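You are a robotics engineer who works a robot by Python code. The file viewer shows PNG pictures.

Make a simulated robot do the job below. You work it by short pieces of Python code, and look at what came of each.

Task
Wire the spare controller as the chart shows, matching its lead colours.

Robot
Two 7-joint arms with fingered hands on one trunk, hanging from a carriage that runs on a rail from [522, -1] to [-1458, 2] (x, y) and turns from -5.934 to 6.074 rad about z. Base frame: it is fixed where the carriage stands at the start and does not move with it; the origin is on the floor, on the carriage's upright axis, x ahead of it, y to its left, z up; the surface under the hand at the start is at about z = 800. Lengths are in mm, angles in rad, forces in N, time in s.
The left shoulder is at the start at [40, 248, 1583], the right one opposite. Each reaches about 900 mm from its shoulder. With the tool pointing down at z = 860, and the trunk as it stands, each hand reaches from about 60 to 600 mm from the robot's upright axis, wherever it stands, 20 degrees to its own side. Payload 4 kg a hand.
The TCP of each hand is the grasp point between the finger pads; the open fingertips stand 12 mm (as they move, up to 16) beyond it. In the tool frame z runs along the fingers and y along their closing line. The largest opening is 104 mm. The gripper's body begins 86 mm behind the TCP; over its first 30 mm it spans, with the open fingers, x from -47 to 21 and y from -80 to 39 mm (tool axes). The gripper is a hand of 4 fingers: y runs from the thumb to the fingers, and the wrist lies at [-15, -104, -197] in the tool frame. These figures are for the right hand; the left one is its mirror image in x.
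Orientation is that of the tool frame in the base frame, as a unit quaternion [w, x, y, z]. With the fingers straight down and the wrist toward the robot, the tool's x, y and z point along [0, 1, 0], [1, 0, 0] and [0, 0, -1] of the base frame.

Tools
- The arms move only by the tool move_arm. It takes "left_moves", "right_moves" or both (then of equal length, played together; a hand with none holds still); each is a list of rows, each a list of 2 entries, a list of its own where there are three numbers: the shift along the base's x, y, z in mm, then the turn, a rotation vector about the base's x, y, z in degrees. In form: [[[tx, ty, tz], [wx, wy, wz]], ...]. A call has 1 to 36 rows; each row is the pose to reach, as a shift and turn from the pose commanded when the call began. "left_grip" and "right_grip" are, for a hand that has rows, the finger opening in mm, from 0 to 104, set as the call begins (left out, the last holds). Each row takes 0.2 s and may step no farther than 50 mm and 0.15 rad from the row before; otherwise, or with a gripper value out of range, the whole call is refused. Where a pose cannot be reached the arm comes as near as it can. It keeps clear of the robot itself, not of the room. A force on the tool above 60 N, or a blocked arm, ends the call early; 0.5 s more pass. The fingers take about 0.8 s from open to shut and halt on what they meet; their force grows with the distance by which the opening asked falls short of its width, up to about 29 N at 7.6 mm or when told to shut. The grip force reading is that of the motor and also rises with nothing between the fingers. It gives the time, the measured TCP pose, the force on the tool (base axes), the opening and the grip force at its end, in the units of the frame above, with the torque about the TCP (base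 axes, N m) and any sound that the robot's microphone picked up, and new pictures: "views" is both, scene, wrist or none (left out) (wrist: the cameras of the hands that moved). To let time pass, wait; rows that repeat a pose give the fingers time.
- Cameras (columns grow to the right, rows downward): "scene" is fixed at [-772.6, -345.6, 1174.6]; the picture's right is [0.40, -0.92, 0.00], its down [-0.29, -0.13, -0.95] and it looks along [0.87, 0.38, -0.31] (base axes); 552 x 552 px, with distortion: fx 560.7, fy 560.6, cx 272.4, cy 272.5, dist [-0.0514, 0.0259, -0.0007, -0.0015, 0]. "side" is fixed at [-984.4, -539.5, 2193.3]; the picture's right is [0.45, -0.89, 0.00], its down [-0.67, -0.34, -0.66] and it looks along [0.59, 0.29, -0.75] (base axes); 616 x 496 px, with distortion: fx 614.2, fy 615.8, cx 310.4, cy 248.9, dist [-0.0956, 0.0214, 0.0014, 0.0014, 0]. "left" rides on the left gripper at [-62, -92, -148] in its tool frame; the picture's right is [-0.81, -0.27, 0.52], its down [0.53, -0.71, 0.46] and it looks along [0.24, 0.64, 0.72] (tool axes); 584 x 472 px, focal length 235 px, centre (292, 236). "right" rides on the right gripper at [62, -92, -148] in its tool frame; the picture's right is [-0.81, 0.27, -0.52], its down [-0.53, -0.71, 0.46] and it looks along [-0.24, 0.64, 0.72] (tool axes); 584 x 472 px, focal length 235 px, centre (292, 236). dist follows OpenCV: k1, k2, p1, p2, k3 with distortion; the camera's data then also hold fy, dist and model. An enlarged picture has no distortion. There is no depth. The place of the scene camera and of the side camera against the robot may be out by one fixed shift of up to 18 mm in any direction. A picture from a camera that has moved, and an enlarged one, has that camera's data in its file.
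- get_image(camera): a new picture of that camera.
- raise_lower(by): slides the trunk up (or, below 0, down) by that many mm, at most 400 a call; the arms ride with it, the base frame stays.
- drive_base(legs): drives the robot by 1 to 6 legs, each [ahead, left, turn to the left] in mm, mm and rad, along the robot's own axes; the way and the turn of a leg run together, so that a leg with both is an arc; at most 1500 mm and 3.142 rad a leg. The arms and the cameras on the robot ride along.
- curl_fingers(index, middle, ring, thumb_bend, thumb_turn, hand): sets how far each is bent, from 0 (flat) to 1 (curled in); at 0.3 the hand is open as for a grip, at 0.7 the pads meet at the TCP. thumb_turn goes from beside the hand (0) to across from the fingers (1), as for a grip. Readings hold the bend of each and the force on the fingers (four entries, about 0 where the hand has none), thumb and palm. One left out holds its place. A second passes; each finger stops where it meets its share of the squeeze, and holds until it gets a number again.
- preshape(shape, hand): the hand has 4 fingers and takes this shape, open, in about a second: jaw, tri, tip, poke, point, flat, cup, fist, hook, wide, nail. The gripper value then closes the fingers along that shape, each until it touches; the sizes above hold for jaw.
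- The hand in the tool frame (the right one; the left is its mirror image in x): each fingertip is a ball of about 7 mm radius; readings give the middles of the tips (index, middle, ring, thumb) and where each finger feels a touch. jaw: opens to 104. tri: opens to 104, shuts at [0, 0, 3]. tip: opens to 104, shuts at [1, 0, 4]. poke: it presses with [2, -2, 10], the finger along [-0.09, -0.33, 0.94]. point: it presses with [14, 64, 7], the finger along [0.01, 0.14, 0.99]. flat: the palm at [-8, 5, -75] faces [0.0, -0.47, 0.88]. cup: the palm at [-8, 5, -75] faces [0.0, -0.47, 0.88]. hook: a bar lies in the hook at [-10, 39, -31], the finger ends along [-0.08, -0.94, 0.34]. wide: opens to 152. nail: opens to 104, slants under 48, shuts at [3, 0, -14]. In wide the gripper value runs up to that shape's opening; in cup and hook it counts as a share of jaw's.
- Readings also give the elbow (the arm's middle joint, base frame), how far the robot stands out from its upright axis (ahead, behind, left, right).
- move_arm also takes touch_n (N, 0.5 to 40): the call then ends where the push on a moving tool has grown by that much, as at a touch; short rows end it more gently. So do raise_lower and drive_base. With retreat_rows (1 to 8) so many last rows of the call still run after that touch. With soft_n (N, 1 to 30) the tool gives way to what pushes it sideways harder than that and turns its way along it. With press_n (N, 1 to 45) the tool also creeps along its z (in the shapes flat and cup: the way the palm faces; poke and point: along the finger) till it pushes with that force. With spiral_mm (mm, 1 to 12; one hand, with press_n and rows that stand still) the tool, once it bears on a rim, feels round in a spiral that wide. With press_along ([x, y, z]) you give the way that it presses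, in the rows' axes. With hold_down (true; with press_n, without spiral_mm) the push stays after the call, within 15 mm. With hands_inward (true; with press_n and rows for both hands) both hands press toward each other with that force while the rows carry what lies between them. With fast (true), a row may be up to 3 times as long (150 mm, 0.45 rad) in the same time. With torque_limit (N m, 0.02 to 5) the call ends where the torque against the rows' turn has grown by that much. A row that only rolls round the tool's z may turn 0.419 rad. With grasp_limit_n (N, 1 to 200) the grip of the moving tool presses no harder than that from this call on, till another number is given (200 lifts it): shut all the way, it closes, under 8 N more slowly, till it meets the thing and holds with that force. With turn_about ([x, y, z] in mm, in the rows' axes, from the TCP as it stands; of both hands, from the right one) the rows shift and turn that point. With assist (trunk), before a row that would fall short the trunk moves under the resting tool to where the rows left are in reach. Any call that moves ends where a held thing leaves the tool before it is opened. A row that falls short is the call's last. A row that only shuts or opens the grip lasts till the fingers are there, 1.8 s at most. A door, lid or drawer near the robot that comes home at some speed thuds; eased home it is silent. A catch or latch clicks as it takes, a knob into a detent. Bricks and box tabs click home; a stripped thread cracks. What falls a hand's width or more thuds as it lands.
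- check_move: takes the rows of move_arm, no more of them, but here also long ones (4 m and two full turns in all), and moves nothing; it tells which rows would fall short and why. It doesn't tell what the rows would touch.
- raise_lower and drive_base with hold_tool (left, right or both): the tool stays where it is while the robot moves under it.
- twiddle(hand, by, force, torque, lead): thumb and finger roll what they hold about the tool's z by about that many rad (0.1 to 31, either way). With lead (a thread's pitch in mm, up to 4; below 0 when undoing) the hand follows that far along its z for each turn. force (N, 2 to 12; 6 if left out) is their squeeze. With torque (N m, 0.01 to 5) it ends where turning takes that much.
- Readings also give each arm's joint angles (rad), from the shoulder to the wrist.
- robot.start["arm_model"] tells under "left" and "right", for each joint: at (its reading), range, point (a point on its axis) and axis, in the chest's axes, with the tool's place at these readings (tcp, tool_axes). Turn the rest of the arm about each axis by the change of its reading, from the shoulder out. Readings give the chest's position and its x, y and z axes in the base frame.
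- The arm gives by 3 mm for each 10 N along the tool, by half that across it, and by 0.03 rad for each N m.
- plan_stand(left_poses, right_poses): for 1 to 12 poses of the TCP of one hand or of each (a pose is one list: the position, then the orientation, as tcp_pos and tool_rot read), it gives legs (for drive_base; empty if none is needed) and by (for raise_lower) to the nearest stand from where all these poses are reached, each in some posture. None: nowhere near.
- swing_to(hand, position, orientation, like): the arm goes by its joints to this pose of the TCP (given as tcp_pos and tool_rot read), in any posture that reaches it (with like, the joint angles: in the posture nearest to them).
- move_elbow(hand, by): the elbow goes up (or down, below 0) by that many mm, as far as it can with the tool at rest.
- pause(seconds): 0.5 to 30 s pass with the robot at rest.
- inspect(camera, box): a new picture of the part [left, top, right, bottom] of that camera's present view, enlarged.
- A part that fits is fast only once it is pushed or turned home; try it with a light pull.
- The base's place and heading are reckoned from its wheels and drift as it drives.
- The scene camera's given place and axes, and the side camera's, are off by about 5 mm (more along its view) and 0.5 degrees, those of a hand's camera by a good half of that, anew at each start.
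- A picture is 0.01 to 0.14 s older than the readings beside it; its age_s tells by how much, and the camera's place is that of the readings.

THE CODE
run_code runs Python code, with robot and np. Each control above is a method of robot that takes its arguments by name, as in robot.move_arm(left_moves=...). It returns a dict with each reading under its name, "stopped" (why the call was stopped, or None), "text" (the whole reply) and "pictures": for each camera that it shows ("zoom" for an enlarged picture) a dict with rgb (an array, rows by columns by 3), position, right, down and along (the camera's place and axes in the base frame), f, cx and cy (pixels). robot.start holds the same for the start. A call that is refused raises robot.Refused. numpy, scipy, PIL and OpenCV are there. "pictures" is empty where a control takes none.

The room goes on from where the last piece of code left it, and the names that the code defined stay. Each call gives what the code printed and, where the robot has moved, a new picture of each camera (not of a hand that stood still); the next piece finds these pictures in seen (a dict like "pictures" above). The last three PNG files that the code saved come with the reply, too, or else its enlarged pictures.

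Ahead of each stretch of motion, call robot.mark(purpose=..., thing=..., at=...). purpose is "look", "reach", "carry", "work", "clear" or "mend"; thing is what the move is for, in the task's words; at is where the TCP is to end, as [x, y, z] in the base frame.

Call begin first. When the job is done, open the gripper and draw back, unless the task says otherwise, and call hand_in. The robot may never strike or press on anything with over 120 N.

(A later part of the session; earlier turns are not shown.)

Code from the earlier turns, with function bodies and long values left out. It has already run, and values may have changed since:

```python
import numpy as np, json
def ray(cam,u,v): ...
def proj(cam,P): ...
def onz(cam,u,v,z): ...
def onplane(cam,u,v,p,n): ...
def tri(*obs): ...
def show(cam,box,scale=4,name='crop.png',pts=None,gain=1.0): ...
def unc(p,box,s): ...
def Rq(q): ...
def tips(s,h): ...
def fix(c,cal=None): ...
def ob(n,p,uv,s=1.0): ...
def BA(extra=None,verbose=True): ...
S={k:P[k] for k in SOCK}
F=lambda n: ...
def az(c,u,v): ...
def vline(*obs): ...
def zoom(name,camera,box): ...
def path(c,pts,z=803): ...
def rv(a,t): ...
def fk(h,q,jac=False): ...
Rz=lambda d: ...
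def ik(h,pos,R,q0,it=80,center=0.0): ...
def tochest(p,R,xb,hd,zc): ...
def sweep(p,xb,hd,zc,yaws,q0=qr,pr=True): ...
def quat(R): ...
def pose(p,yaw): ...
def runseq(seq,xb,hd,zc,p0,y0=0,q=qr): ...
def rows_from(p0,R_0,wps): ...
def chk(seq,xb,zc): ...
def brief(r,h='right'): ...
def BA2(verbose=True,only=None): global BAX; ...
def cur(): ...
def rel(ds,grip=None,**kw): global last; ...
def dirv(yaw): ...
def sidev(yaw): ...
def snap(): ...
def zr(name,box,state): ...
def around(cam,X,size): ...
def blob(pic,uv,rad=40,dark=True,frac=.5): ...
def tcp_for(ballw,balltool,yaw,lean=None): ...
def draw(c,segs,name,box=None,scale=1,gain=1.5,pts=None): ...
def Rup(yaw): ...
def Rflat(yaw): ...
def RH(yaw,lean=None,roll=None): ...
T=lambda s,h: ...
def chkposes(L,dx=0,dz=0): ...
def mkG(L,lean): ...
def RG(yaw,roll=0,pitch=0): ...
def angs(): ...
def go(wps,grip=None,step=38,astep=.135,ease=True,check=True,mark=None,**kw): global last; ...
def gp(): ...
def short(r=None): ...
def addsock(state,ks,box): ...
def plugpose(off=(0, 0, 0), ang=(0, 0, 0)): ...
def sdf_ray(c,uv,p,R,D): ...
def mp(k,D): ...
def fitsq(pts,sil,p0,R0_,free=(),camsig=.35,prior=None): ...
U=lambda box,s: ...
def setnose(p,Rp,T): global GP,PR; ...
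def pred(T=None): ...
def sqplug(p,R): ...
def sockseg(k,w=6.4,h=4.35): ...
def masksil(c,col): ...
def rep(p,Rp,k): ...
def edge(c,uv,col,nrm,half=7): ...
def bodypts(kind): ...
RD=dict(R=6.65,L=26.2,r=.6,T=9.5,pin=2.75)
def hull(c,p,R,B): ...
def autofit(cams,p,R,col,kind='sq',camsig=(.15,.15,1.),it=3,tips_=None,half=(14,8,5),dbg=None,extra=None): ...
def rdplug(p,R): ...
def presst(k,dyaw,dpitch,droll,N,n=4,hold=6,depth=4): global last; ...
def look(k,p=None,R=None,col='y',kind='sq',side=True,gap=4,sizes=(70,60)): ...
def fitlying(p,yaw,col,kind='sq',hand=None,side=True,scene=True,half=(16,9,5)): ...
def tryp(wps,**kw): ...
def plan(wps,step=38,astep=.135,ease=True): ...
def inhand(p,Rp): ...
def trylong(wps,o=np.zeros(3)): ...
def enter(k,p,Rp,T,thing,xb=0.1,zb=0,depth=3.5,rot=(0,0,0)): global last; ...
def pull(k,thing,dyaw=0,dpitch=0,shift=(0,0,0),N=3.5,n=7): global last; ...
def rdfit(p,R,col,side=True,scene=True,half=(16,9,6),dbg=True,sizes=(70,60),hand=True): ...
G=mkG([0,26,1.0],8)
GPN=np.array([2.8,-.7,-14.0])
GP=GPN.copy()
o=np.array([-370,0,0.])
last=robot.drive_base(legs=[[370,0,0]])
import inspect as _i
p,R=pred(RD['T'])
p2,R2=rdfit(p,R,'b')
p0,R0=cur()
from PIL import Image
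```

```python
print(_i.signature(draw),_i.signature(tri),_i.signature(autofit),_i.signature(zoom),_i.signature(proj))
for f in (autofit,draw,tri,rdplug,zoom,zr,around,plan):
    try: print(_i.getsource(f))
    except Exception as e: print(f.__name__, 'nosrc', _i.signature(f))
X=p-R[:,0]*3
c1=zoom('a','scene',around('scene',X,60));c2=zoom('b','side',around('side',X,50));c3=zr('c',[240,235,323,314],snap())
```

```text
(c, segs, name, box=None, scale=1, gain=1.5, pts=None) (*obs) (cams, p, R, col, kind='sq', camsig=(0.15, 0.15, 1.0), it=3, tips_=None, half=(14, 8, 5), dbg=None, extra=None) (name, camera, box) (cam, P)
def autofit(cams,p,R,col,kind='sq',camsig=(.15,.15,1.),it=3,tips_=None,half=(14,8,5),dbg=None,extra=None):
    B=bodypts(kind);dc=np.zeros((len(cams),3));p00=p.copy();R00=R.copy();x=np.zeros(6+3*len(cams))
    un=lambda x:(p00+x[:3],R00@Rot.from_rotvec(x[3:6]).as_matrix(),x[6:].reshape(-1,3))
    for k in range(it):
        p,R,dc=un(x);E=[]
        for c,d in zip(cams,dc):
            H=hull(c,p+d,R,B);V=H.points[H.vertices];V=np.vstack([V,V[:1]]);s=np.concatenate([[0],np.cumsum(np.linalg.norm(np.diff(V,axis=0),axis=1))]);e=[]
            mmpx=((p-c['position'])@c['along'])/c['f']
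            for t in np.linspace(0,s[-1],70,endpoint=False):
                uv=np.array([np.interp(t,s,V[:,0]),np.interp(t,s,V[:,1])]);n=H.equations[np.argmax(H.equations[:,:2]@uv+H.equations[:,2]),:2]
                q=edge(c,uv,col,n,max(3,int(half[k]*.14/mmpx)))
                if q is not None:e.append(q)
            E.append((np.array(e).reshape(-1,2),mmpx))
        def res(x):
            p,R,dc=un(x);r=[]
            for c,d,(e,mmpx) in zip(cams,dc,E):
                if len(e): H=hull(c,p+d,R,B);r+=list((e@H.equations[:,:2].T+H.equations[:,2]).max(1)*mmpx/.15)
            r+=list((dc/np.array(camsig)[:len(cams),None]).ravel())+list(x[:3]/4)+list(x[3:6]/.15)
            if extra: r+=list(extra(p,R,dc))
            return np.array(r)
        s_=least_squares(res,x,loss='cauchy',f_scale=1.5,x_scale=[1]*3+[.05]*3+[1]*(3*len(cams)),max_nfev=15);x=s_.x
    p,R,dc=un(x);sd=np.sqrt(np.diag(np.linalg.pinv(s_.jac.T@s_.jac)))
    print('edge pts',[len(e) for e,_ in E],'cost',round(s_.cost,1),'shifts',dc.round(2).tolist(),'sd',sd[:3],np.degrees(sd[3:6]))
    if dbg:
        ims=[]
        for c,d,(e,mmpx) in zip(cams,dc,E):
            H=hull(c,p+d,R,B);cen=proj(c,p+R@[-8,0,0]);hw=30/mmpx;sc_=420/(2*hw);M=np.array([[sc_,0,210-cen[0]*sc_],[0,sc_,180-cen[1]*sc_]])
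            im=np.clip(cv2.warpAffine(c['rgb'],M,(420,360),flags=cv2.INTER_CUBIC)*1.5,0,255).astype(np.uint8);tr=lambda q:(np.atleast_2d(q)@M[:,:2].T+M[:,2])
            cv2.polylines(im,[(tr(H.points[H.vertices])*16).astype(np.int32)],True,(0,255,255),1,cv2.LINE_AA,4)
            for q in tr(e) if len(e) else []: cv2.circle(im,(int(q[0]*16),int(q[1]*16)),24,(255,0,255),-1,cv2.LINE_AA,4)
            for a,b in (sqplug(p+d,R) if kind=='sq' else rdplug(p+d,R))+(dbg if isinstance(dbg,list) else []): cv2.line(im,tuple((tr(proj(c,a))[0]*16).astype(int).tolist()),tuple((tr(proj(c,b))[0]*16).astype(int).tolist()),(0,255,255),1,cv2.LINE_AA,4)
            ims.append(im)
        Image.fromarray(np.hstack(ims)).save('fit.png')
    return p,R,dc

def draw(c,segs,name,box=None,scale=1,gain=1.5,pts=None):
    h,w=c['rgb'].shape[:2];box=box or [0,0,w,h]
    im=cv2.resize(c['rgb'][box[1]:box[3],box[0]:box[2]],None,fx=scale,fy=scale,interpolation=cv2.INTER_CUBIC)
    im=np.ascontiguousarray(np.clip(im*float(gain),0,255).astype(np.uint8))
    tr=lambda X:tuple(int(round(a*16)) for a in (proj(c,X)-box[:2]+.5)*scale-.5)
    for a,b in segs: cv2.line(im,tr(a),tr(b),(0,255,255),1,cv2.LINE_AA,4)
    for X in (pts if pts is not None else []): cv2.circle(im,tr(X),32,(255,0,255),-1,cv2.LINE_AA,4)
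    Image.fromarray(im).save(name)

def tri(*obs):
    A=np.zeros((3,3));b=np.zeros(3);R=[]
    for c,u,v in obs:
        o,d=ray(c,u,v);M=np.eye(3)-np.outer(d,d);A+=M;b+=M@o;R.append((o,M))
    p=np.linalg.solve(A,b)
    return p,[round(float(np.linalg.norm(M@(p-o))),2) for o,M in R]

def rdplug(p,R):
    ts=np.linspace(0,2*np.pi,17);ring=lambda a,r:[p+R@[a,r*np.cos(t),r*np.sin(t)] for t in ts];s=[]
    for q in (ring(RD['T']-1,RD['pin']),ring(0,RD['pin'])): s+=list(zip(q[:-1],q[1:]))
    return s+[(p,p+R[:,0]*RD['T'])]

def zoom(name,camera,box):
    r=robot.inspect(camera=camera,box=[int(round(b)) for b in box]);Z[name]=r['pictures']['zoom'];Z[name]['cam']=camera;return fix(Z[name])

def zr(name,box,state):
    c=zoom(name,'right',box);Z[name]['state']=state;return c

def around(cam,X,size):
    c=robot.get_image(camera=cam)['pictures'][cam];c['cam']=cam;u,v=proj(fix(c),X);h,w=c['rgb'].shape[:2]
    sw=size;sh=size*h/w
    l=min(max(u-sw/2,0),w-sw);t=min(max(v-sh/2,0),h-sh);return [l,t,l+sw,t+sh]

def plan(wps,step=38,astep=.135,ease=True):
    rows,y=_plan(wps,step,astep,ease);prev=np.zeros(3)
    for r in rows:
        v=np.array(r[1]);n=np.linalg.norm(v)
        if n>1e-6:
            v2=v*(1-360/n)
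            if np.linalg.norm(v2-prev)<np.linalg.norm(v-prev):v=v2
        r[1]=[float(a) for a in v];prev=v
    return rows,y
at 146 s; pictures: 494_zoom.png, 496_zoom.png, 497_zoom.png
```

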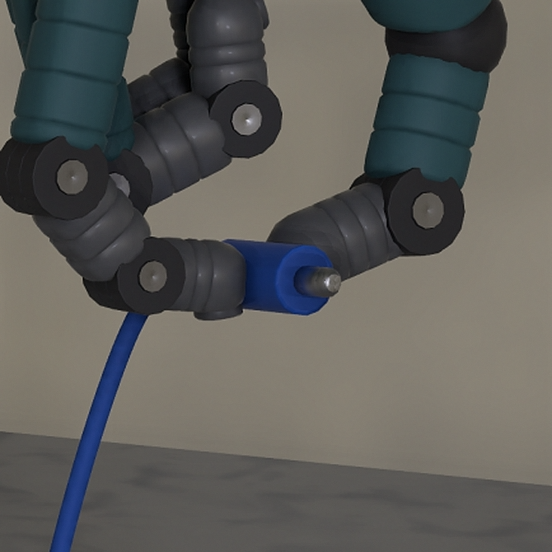

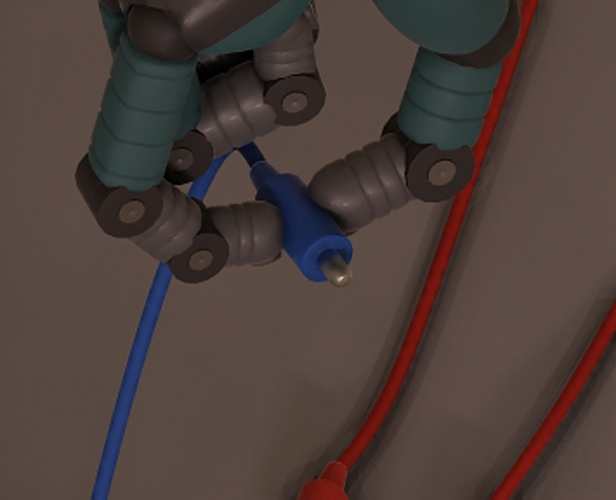

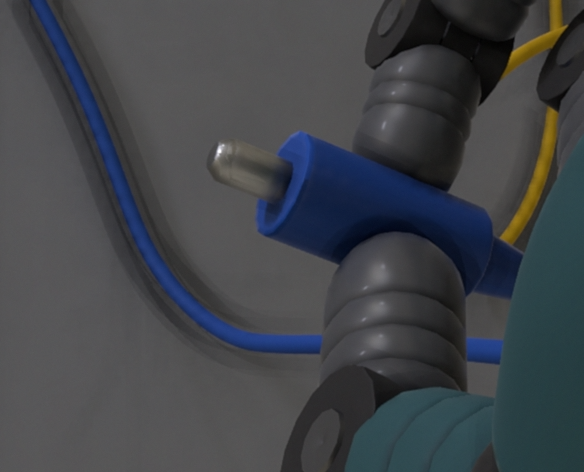

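```python
tp=tri((c1,333,283),(c2,341,279));fc=tri((c1,305,280),(c2,330,259));print(tp,fc)
print(tri((c1,333,283),(c2,341,279),(c3,211,158)),tri((c1,305,280),(c2,330,259),(c3,282,184)))
p3,R3=rdfit(fc[0],R2,'b',half=(10,7,5))
print(p3,R3[:,0],p3+R3[:,0]*RD['T'])
print('tool frame front',R0.T@(p3-p0),'axis',R0.T@R3[:,0], 'plugframe',G@R0.T@R3[:,0])
print(tips(last,'right'))
```

```text
(array([ 121.48, -121.36,  987.42]), [0.32, 0.32]) (array([ 127.13, -115.42,  986.29]), [0.42, 0.42])
(array([ 120.53, -121.69,  987.89]), [0.39, 0.53, 0.24]) (array([ 126.33, -115.41,  986.85]), [0.4, 0.71, 0.57])
edge pts [42, 38, 44] cost 20.9 shifts [[0.03, -0.06, 0.02], [-0.01, 0.05, -0.01], [-1.29, 0.89, -0.33]] sd [0.31 0.15 0.2 ] [0.6  0.29 0.19]
[ 126.94 -115.14  986.4 ] [-0.65 -0.75  0.14] [ 120.58 -122.47  987.77]
tool frame front [ 19.84  -5.22 -11.87] axis [ 0.99 -0.17  0.  ] plugframe [-0.17  0.98  0.13]
[[ 127.11  -95.21  985.23]
 [ 150.76  -88.64 1029.22]
 [ 164.87  -79.55 1032.38]
 [ 144.4  -108.26  988.5 ]]
at 146 s; pictures: fit.png
```

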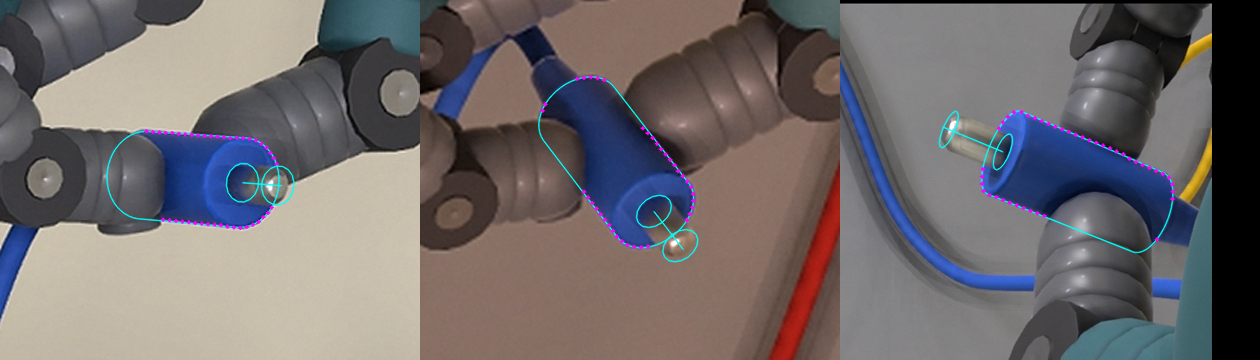

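```python
def mkGa(a,L=(0,1,0)):
    a=np.array(a,float);a/=np.linalg.norm(a);L=np.array(L,float);L-=a*(a@L);L/=np.linalg.norm(L);return np.stack([L,a,np.cross(L,a)])
at=R0.T@R3[:,0];Gn=mkGa(at,[0,26,1.0]);print(Gn)
for nm,a,b in (('thumb knuckle',(428,210),(440,173)),('index dip',(152,273),(201,259)),('index pip',(72,177),(132,211)),('middle',(247,119),(294,103))):
    X,e=tri((c1,*a),(c2,*b));print(nm,e,'plug frame',Gn@R0.T@(X-p3),'tool',R0.T@(X-p0))
print(last['text'][:1500])
```

```text
[[ 0.17  0.98  0.04]
 [ 0.99 -0.17  0.  ]
 [ 0.01  0.04 -1.  ]]
thumb knuckle [0.12, 0.12] plug frame [-31.51  -5.1    8.24] tool [  9.49 -35.04 -21.36]
index dip [0.19, 0.19] plug frame [27.11 -8.72  4.9 ] tool [ 15.94  23.16 -15.73]
index pip [0.07, 0.07] plug frame [42.05 -9.31 24.63] tool [ 18.1   38.72 -34.85]
middle [0.03, 0.03] plug frame [ -3.86 -21.06  28.73] tool [ -1.3   -4.3  -40.79]
time: 146.2
left_tcp_pos: [710.7, 239.2, 1177.6]
left_tool_rot: [0.32, 0.624, 0.7, 0.135]
left_contact_force: [-0.2, 0.1, 0.0]
left_ft_torque: [0.03, -0.01, 0.02]
left_grip_width: 103.7
left_gripper_force: 0.0
left_shape: jaw
left_bend: [0.3, 0.3, 0.3, 0.3, 0.97]
left_finger forces: [0.0, 0.0, 0.0, 0.1, 0.0, 0.0]
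left_fingertips: [[-6.7, 58.7, 2.8], [10.6, 59.2, 3.8], [28.2, 60.1, -0.1], [-0.2, -59.4, 2.4]]
left_joint angles: [-0.346, -0.014, 0.094, 2.353, 0.236, -0.705, 0.093]
left_elbow: [176.3, 247.3, 1140.8]
right_tcp_pos: [138.0, -100.2, 971.7]
right_tool_rot: [-0.056, -0.335, 0.939, -0.046]
right_contact_force: [0.1, -0.7, -0.3]
right_ft_torque: [0.01, -0.02, 0.01]
right_grip_width: 5.8
right_gripper_force: 18.0
right_shape: nail
right_bend: [0.75, 1.0, 1.0, 0.5, 1.0]
right_finger forces: [16.4, 0.0, 0.0, 0.1, 16.3, 0.0]
right_fingertips: [[7.1, 10.1, -13.2], [-9.2, -2.0, -59.3], [-25.3, -4.1, -64.6], [2.4, -11.1, -16.1]]
right_touch: [[5.6, 5.7, -12.7], -, -, [4.2, -6.7, -13.5]]
right_joint angles: [0.049, 0.941, -1.712, 2.395, 0.421, -1.051, -0.707]
right_elbow: [263.4, -493.0, 1242.7]
trunk travel left (down, up): [-578.0, 185.0]
robot x, y, heading: [214.9, 1.3, 0.003]
stands out: [551.0, 125.0, 322.0, 561.0]
chest position: [217.7, 0.4, 1456.4]
chest axes: [[1.0, 0.0014, 0.0001], [-0.0014, 1.0, 0.0], [-0.0001, 0.0, 1.0]]
at 146 s; pictures: none, as the robot has not moved
```

```python
G=Gn;setnose(p3,R3,RD['T']);print(gp(),angs())
wps=[([290,-10,940],65,25),(S['SUP']+[-8,-40,14],8,47),(S['SUP']+[0,-9,0.5],0,50)]
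go(wps,mark=('carry','blue lead plug to SUPPLY'));short()
p,R=pred(RD['T']);print(p,R[:,0]);p,R=rdfit(p,R,'b',half=(12,8,5));rep(p,R,'SUP')
```

```text
[ 120.58 -122.47  987.77] [139.06   3.7    8.03]
t 150.8 stop None GP [403.   134.8  836.66] ang [ 0.14 50.07  0.12] F [-0.7, -0.7, -0.5] T [-0.01, -0.03, -0.03] 
  fing [16.0, 0.1, 0.0, 0.0, 15.5, 0.0] bend [0.75, 1.0, 1.0, 0.5, 1.0] tips [7.1, 10.1, -13.2] [5.8, -11.2, -15.8] world [412.68 109.87 827.91] [400.36 112.17 845.38] q [0.045, -0.136, -0.986, 1.229, 0.07, -1.559, 1.115]
[403.02 125.   836.64] [-0.  1.  0.]
edge pts [50, 44, 36] cost 21.5 shifts [[-0.0, 0.02, -0.01], [0.02, -0.0, 0.02], [-1.76, -3.59, -1.14]] sd [0.38 0.19 0.24] [0.58 0.25 0.17]
front [407.43 125.9  833.54] nose end [408.87 138.52 831.63] at face [ 6.71  0.   -5.42] gap 17.72 yaw -6.5 pitch -8.5 wide axis tilt 40.1
at 151 s; pictures: scene, right, side, fit.png
```

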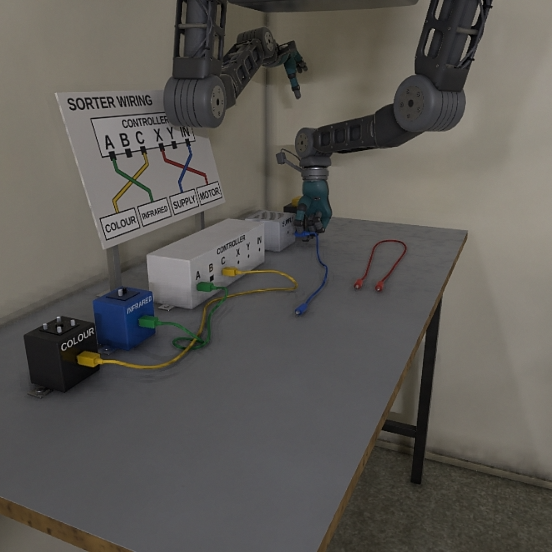

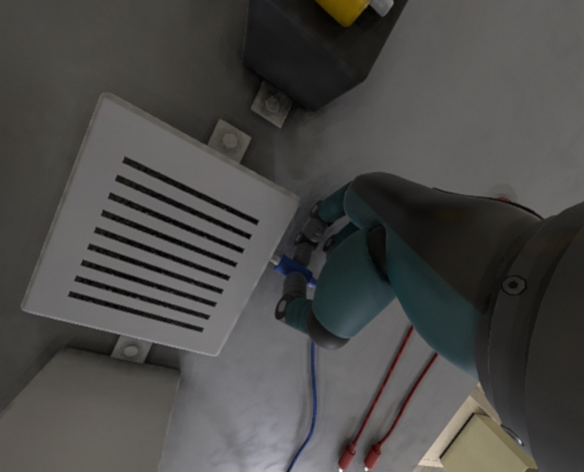

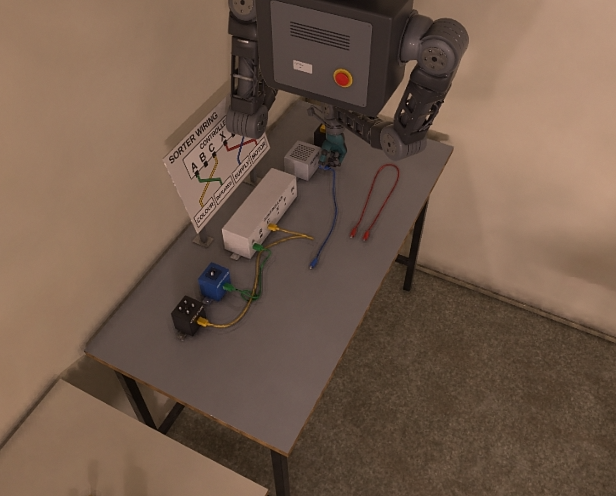

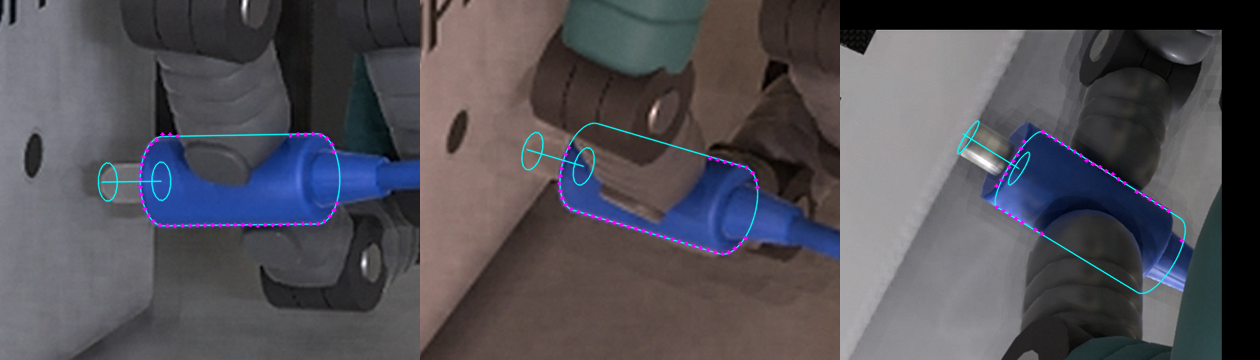

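```python
p,R=rdfit(p,R,'b',half=(10,7,5));rep(p,R,'SUP')
p0,R0=cur();print('tool frame front',R0.T@(p-p0),'axis',R0.T@R[:,0])
X=S['SUP']+[0,-14,0]
c1=zoom('a','scene',around('scene',X,50));c2=zoom('b','side',around('side',X,45));c3=zr('c',[240,235,323,302],snap())
for c,n in ((c1,'a'),(c2,'b'),(c3,'c')): draw(c,sockseg('SUP',3,3)+rdplug(p,R),n+'.png')
```

```text
edge pts [49, 44, 40] cost 11.4 shifts [[0.03, -0.04, 0.0], [-0.01, 0.05, 0.01], [-1.51, -1.15, -1.05]] sd [0.38 0.19 0.24] [0.57 0.22 0.15]
front [407.57 126.02 833.37] nose end [408.99 138.61 831.35] at face [ 6.82  0.   -5.74] gap 17.6 yaw -6.5 pitch -9.1 wide axis tilt 40.1
tool frame front [ 21.76   0.01 -13.04] axis [1.   0.02 0.03]
at 151 s; pictures: a.png, b.png, c.png
```

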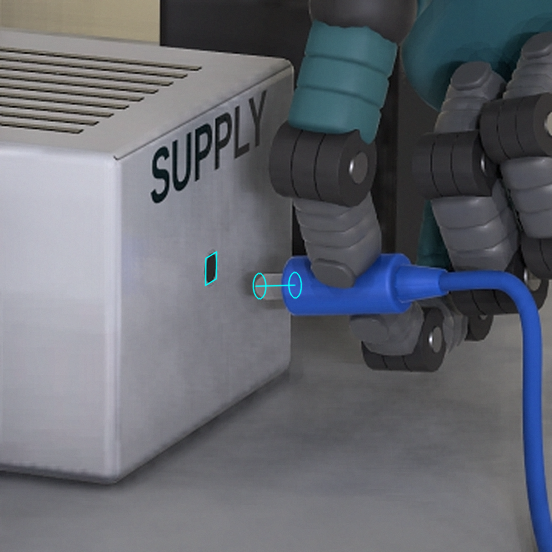

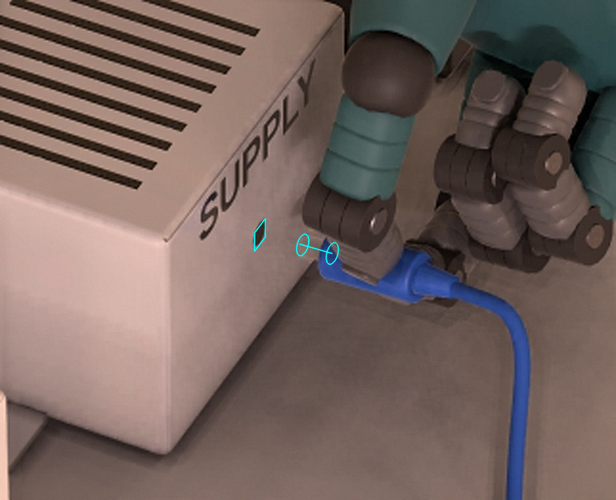

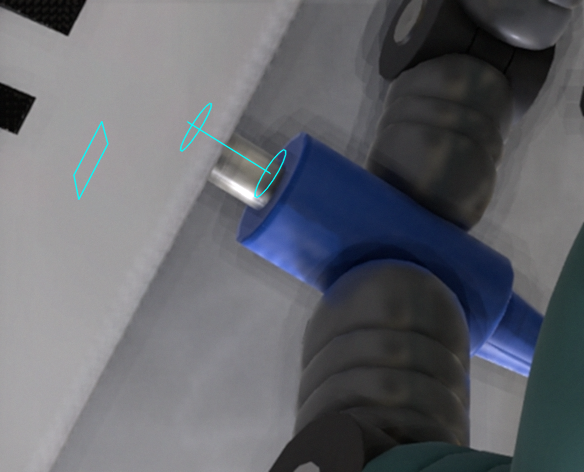

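```python
G=mkGa(R0.T@R[:,0],[0,26,1.0]);setnose(p,R,RD['T']);print(gp(),angs())
go([(S['SUP']+[0,-3,0.2],0,50)],step=4,astep=.06,mark=('work','blue lead plug into SUPPLY'));short()
p,R=pred(RD['T']);p,R=rdfit(p,R,'b',half=(10,7,5));rep(p,R,'SUP');print('tip',p+R[:,0]*RD['T']-S['SUP'])
def ov(k,p,R,sz=40):
    X=S[k]+[0,-12,0];c1=zoom('a','scene',around('scene',X,sz));c2=zoom('b','side',around('side',X,sz))
    for c,n in ((c1,'a'),(c2,'b')): draw(c,sockseg(k,3,3)+rdplug(p,R),n+'.png')
ov('SUP',p,R)
```

```text
[408.66 135.63 831.83] [-6.46 49.62 -9.05]
t 152.0 stop None GP [404.71 139.81 835.41] ang [-0.15 49.92 -0.17] F [-0.1, -0.2, 0.8] T [0.01, 0.04, 0.02] 
  fing [15.9, 0.0, 0.1, 0.0, 15.4, 0.0] bend [0.75, 1.0, 1.0, 0.5, 1.0] tips [7.1, 10.1, -13.2] [5.8, -11.2, -15.8] world [411.5  115.55 827.63] [399.09 113.78 845.09] q [0.099, -0.033, -1.086, 1.295, 0.255, -1.435, 1.044]
edge pts [45, 43, 41] cost 11.7 shifts [[0.01, 0.0, -0.01], [0.01, 0.01, 0.01], [-0.84, -0.43, 0.23]] sd [0.37 0.19 0.24] [0.58 0.24 0.16]
front [403.19 129.43 835.7 ] nose end [403.17 142.26 835.75] at face [ 0.43  0.   -0.53] gap 14.19 yaw 0.1 pitch 0.2 wide axis tilt 40.5
tip [ 0.44 -4.39 -0.54]
at 152 s; pictures: scene, right, side, fit.png, a.png, b.png
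```

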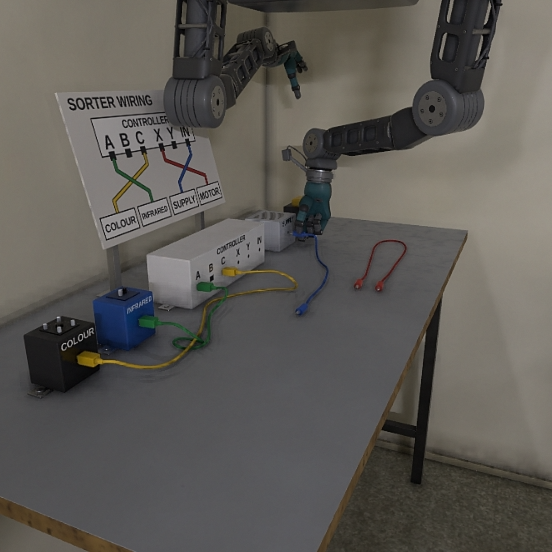

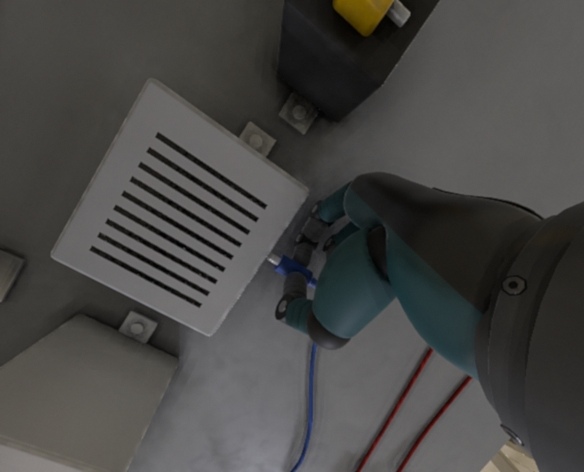

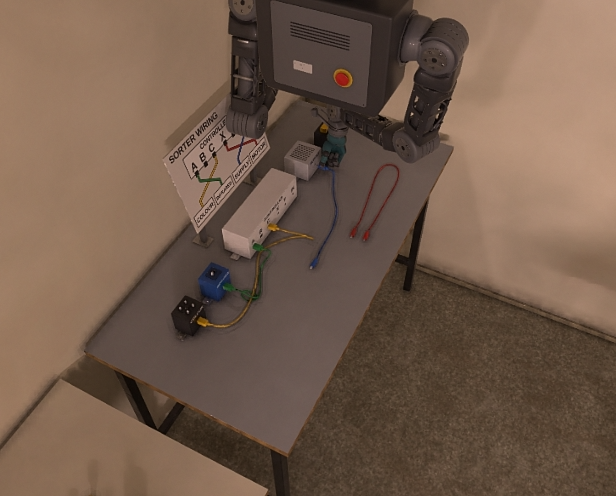

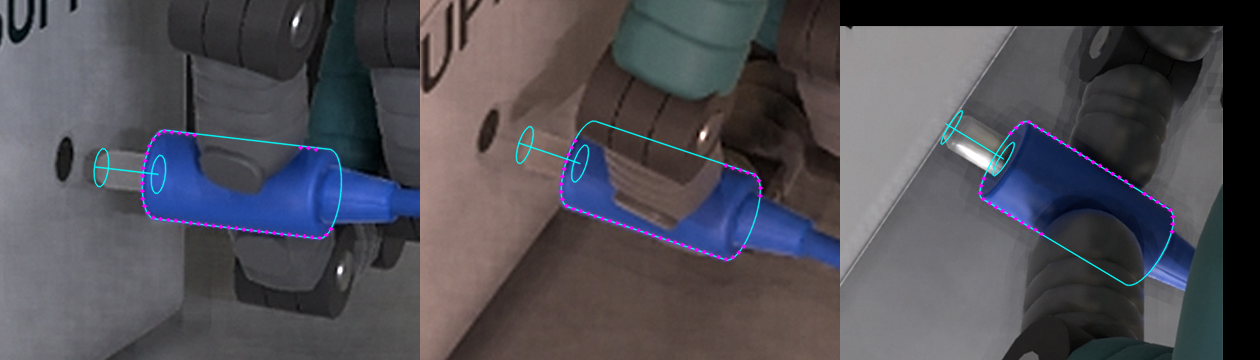

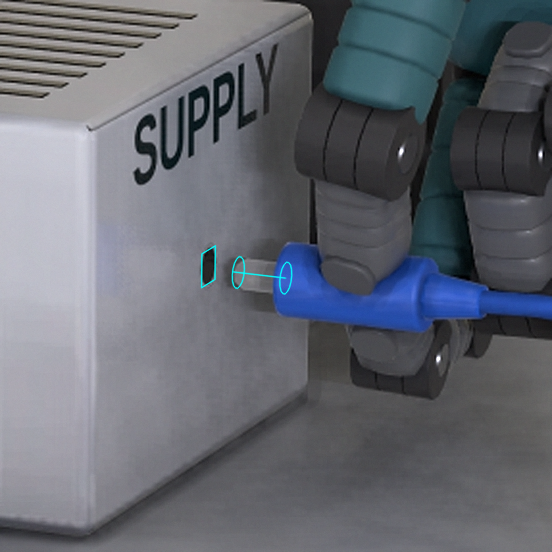

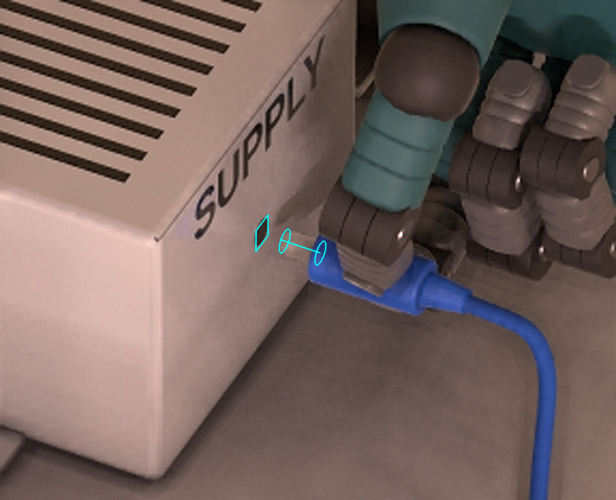

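```python
setnose(p,R,RD['T'])
enter('SUP',p,R,RD['T'],'blue lead plug into SUPPLY',xb=0,zb=0,depth=8)
p,R=pred(RD['T']);p,R=rdfit(p,R,'b',half=(10,7,5));rep(p,R,'SUP');print('tip',p+R[:,0]*RD['T']-S['SUP']);print([l for l in last['text'].split('\n') if 'heard' in l or 'stop' in l])
```

```text
shift [-0.44  4.39  0.54]
t 153.5 stop None GP [400.95 148.22 834.71] ang [-0.3  49.92 -0.23] F [0.5, -4.7, 0.3] T [0.09, 0.0, -0.1] 
  fing [16.0, 0.0, 0.0, 0.1, 16.3, 0.0] bend [0.75, 1.0, 1.0, 0.5, 1.0] tips [7.1, 10.1, -13.2] [5.1, -11.4, -15.8] world [409.22 124.51 826.62] [396.66 122.09 844.21] q [0.199, -0.024, -1.216, 1.253, 0.37, -1.398, 1.14]
edge pts [45, 43, 12] cost 10.5 shifts [[0.01, -0.0, -0.0], [0.0, 0.0, 0.0], [-0.57, 0.01, -0.02]] sd [0.37 0.19 0.24] [0.57 0.55 0.22]
front [403.08 137.7  835.51] nose end [403.3  150.52 836.14] at face [ 0.45  0.   -0.48] gap 5.92 yaw -1.0 pitch 2.8 wide axis tilt 40.4
tip [ 0.51  3.87 -0.29]
[]
at 153 s; pictures: scene, right, side, fit.png
```

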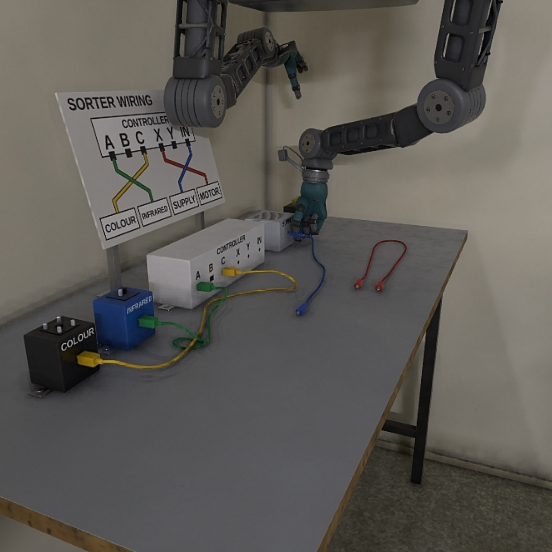

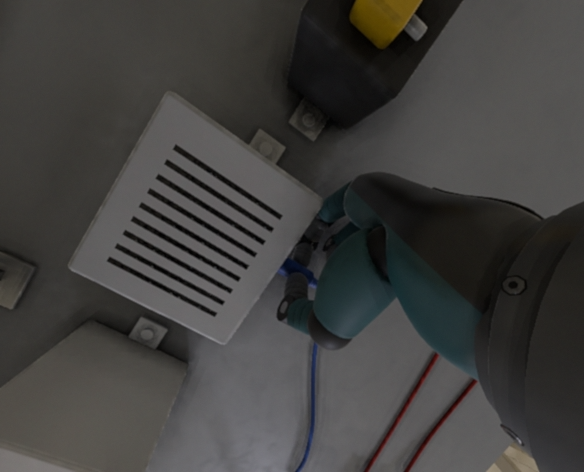

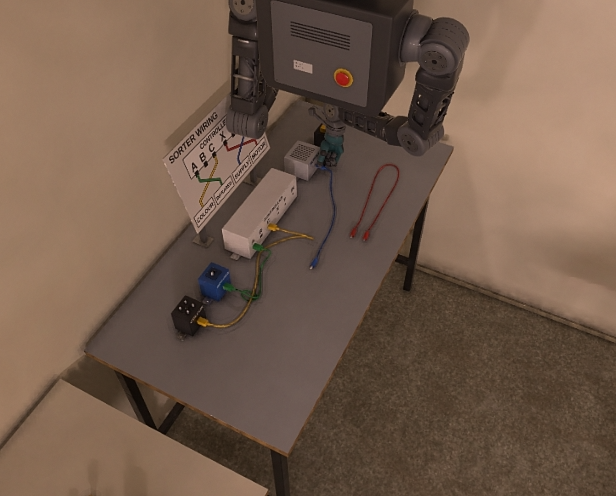

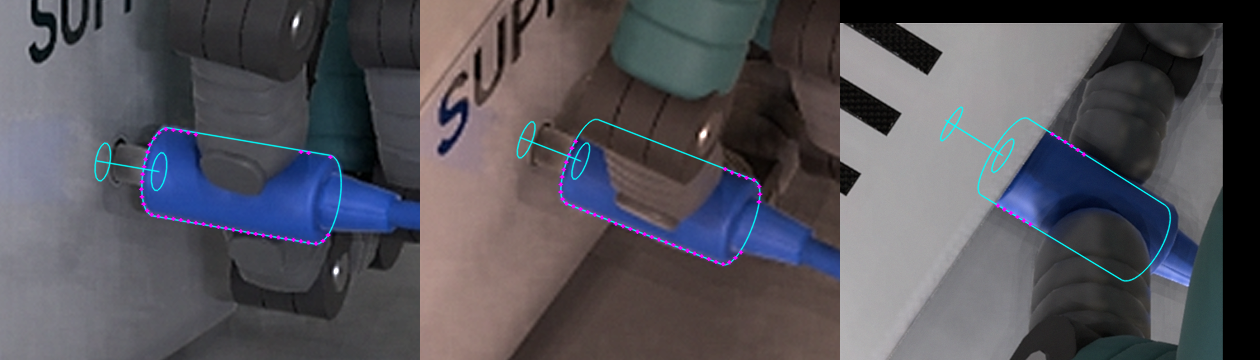

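```python
robot.mark(purpose='work',thing='press blue plug home in SUPPLY',at=(cur()[0]+[0,6,0]).round(1).tolist())
presst('SUP',-2.5,-6,0,15,n=5,hold=5,depth=3)
print([l for l in last['text'].split('\n') if 'heard' in l or 'stop' in l])
p,R=rdfit(S['SUP']+[0,-2,0],R,'b',half=(16,9,5));rep(p,R,'SUP')
```

```text
t 155.7 stop None GP [403.44 156.33 833.58] ang [-2.58 50.14 -6.48] F [0.8, -12.3, -0.1] T [0.11, -0.02, -0.15] 
  fing [16.7, 0.0, 0.0, 0.1, 16.7, 0.0] bend [0.75, 1.0, 1.0, 0.5, 1.0] tips [7.1, 10.1, -13.2] [3.7, -11.4, -16.2] world [410.7  131.57 828.08] [398.44 130.19 846.26] q [0.218, -0.11, -1.225, 1.164, 0.326, -1.482, 1.216] heard: snap
['heard: snap']
edge pts [33, 30, 10] cost 10.6 shifts [[-0.03, 0.12, -0.0], [0.05, -0.12, -0.0], [-1.14, 0.2, 0.06]] sd [0.4  0.24 0.25] [0.58 0.6  0.25]
front [403.04 143.18 836.57] nose end [403.27 156.02 836.56] at face [0.31 0.   0.28] gap 0.44 yaw -1.1 pitch -0.1 wide axis tilt 40.5
at 156 s; pictures: scene, right, side, fit.png
```

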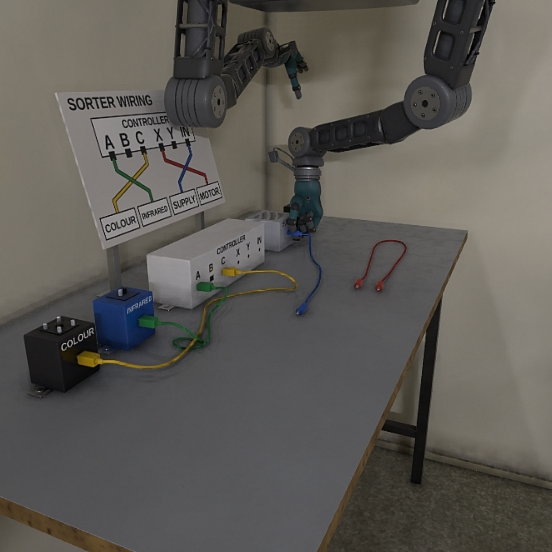

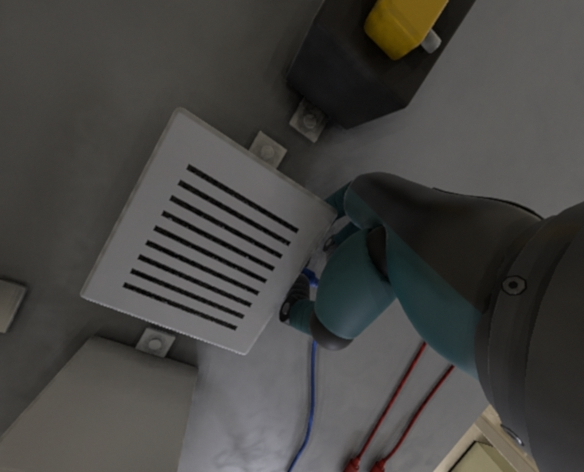

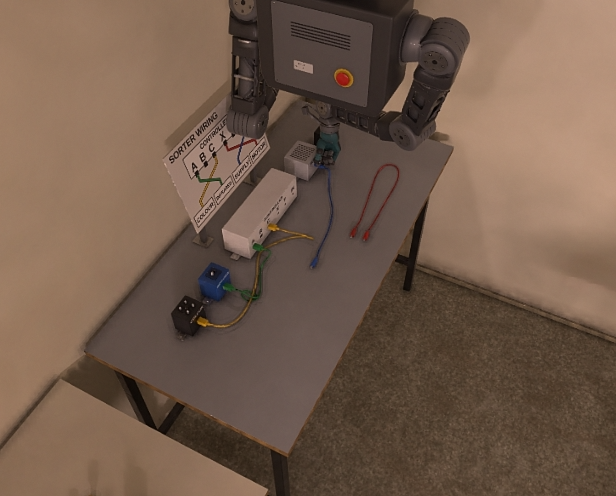

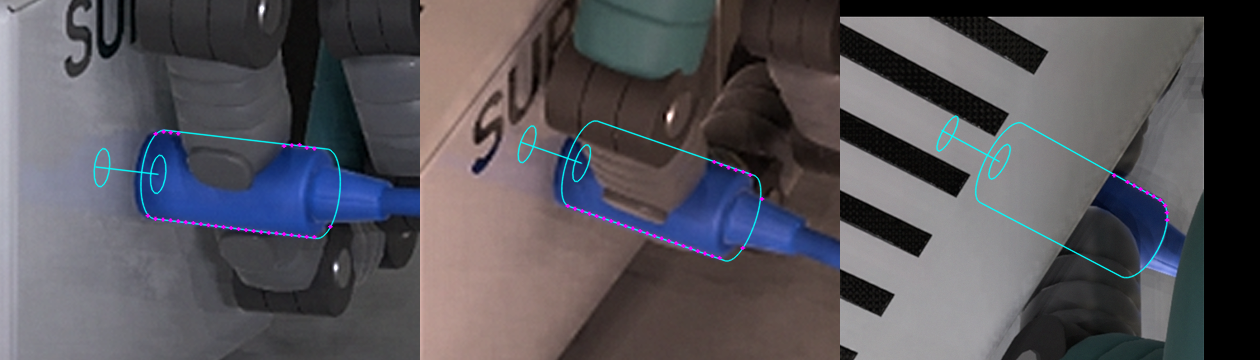

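```python
pull('SUP','blue plug in SUPPLY',1.2,3,shift=(0,0,-1))
print([l for l in last['text'].split('\n') if 'heard' in l or 'stop' in l])
p,R=rdfit(S['SUP']+[0,0,0],R,'b',half=(12,8,5),hand=False);rep(p,R,'SUP')
c1=zoom('a','scene',[265,270,345,350]);c2=zoom('b','side',[275,225,365,297])
```

```text
t 157.2 stop None GP [401.03 153.76 838.22] ang [-1.26 49.65 -2.69] F [-0.2, 3.9, 0.4] T [0.06, -0.01, 0.06] 
  fing [14.3, 0.0, 0.1, 0.0, 15.1, 0.0] bend [0.75, 1.0, 1.0, 0.5, 1.0] tips [3.7, 9.9, -12.7] [7.1, -10.5, -16.3] world [408.34 126.21 831.04] [397.3  130.11 848.47] q [0.201, -0.052, -1.218, 1.237, 0.342, -1.442, 1.176]
[]
edge pts [49, 45] cost 12.5 shifts [[0.03, -0.01, 0.03], [-0.03, 0.01, -0.03]] sd [0.4  0.2  0.26] [0.6  0.52 0.23]
front [403.25 143.9  836.71] nose end [404.03 156.68 835.76] at face [0.5  0.   0.44] gap -0.28 yaw -3.5 pitch -4.2 wide axis tilt 40.7
at 157 s; pictures: scene, right, side, fit.png
```

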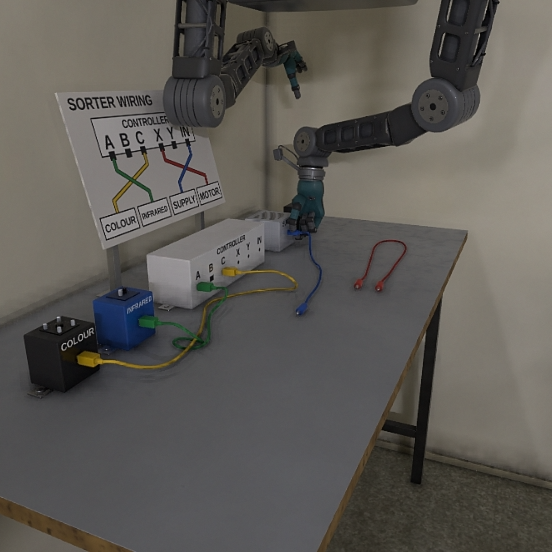

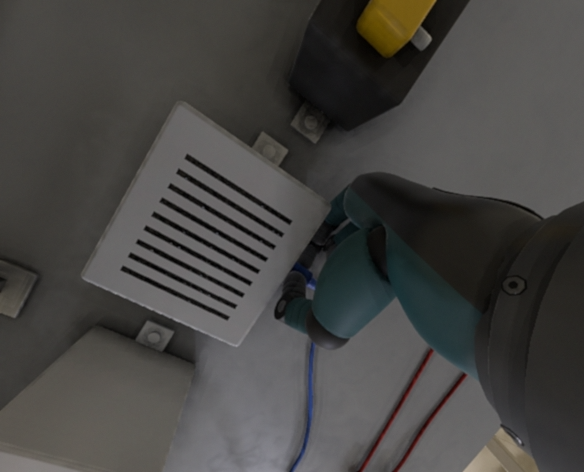

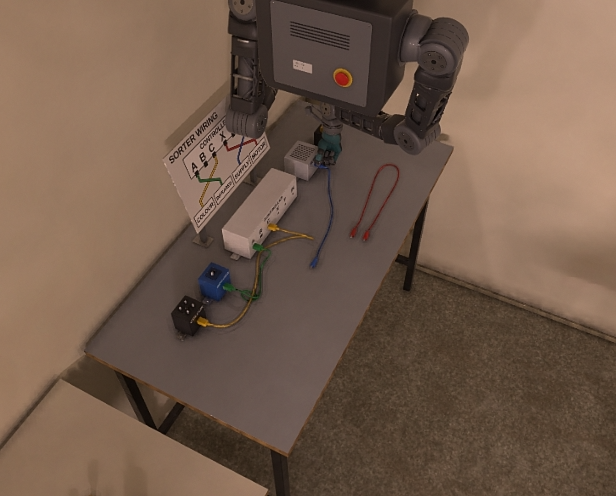

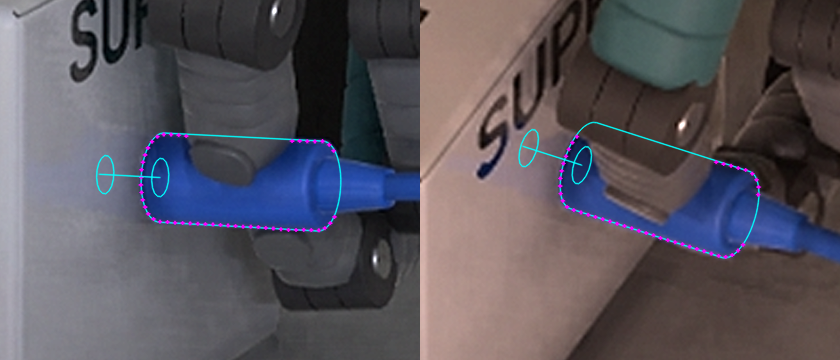

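```python
c1=zoom('a','scene',[265,270,345,350]);c2=zoom('b','side',[275,225,365,297])
```

```text
at 157 s; pictures: 555_zoom.png, 556_zoom.png
```

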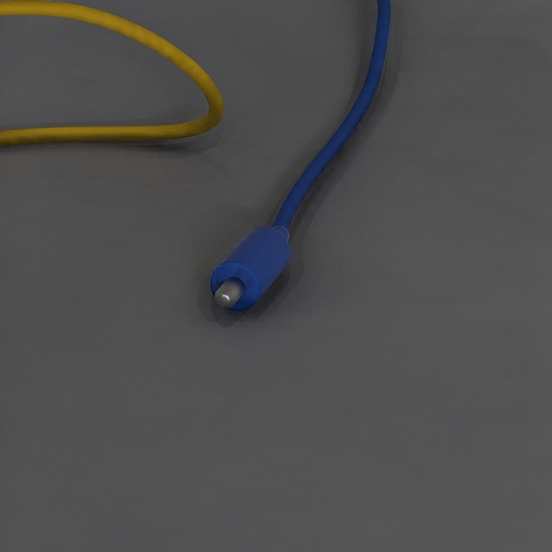

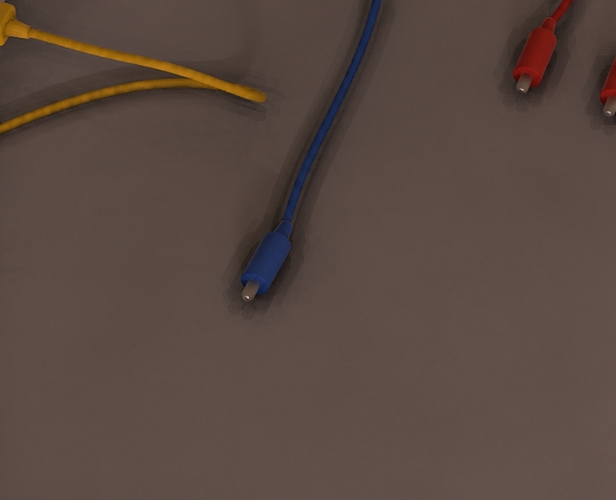

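```python
f0=tri((c1,233,286),(c2,254,284));r0=tri((c1,272,245),(c2,280,238));print(f0,r0)
d=f0[0]-r0[0];y0=np.degrees(np.arctan2(-d[0],d[1]));print(y0)
fb2,yb2=fitlying(f0[0],y0,'b',kind='rd',half=(14,9,5))
```

```text
(array([ 28.27, -33.37, 807.11]), [0.27, 0.27]) (array([ 56.11, -32.44, 807.51]), [0.15, 0.15])
91.91697456468715
edge pts [51, 58] cost 6.8 shifts [[-0.02, 0.07, 0.01], [0.02, -0.07, -0.02]] sd [0.33 0.19 0.27] [0.6  0.16 0.23]
front [ 28.86 -33.22 806.62] yaw 93.2 pitch -0.0 roll -0.2
at 157 s; pictures: fit.png
```

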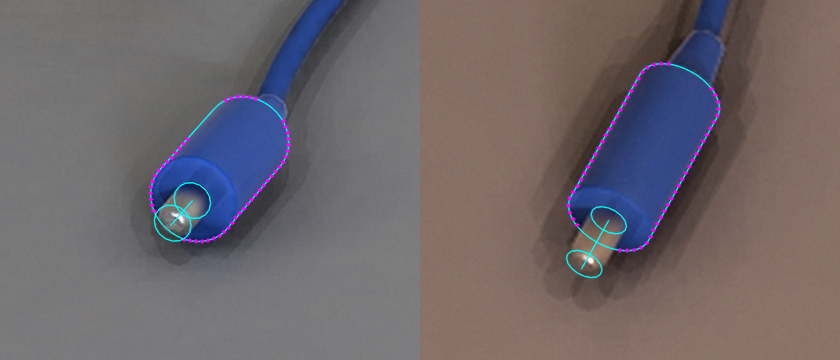

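```python
u=np.array([.766,0,.643])
robot.mark(purpose='clear',thing='blue plug in SUPPLY',at=(cur()[0]+u*30+[0,-8,6]).round(1).tolist())
rel([[0,0,0],[0,0,0],u*4+[0,-.5,0],u*14+[0,-3,0],u*30+[0,-8,6]],grip=19);short()
G=mkG([0,26,1.0],12);GP=np.array(GPN,float)
pin=fb2-dirv(yb2)*16;pin[2]=826
wps=[([340,60,915],22,32),([150,-25,890],78,6),(pin,yb2,0)]
go(wps,grip=17.5,mark=('reach','blue lead, free plug'));short()
pb,yb=fitlying(fb2,yb2,'b',kind='rd',hand=True,half=(12,8,5))
```

```text
t 159.5 stop None GP [425.55 141.88 861.22] ang [-1.46 49.72 -3.04] F [-0.3, -0.3, 1.0] T [0.0, -0.03, -0.04] 
  fing [0.0, 0.0, 0.0, 0.0, 0.1, 0.0] bend [0.72, 0.93, 0.95, 0.5, 1.0] tips [3.0, 16.6, -12.7] [3.0, -17.8, -14.9] world [437.25 113.34 849.27] [415.67 114.46 876.13] q [0.264, -0.009, -1.229, 1.316, 0.414, -1.503, 1.192]
t 163.1 stop None GP [ 42.56 -31.49 827.14] ang [93.13  0.14  0.13] F [0.2, 0.0, -0.5] T [0.03, -0.02, -0.01] 
  fing [0.0, 0.0, 0.0, 0.0, 0.0, 0.0] bend [0.72, 0.93, 0.95, 0.5, 1.0] tips [3.3, 16.3, -12.4] [2.5, -17.1, -15.4] world [ 40.94 -14.51 826.28] [ 43.91 -47.88 827.87] q [0.04, 0.59, -2.04, 1.688, -0.517, -0.463, 0.721]
edge pts [48, 51, 35] cost 10.2 shifts [[0.0, 0.07, 0.06], [-0.02, -0.11, -0.06], [0.34, 0.46, -0.32]] sd [0.31 0.19 0.27] [0.57 0.17 0.24]
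front [ 29.12 -33.56 806.43] yaw 93.1 pitch -0.0 roll -0.1
at 163 s; pictures: scene, right, side, fit.png
```

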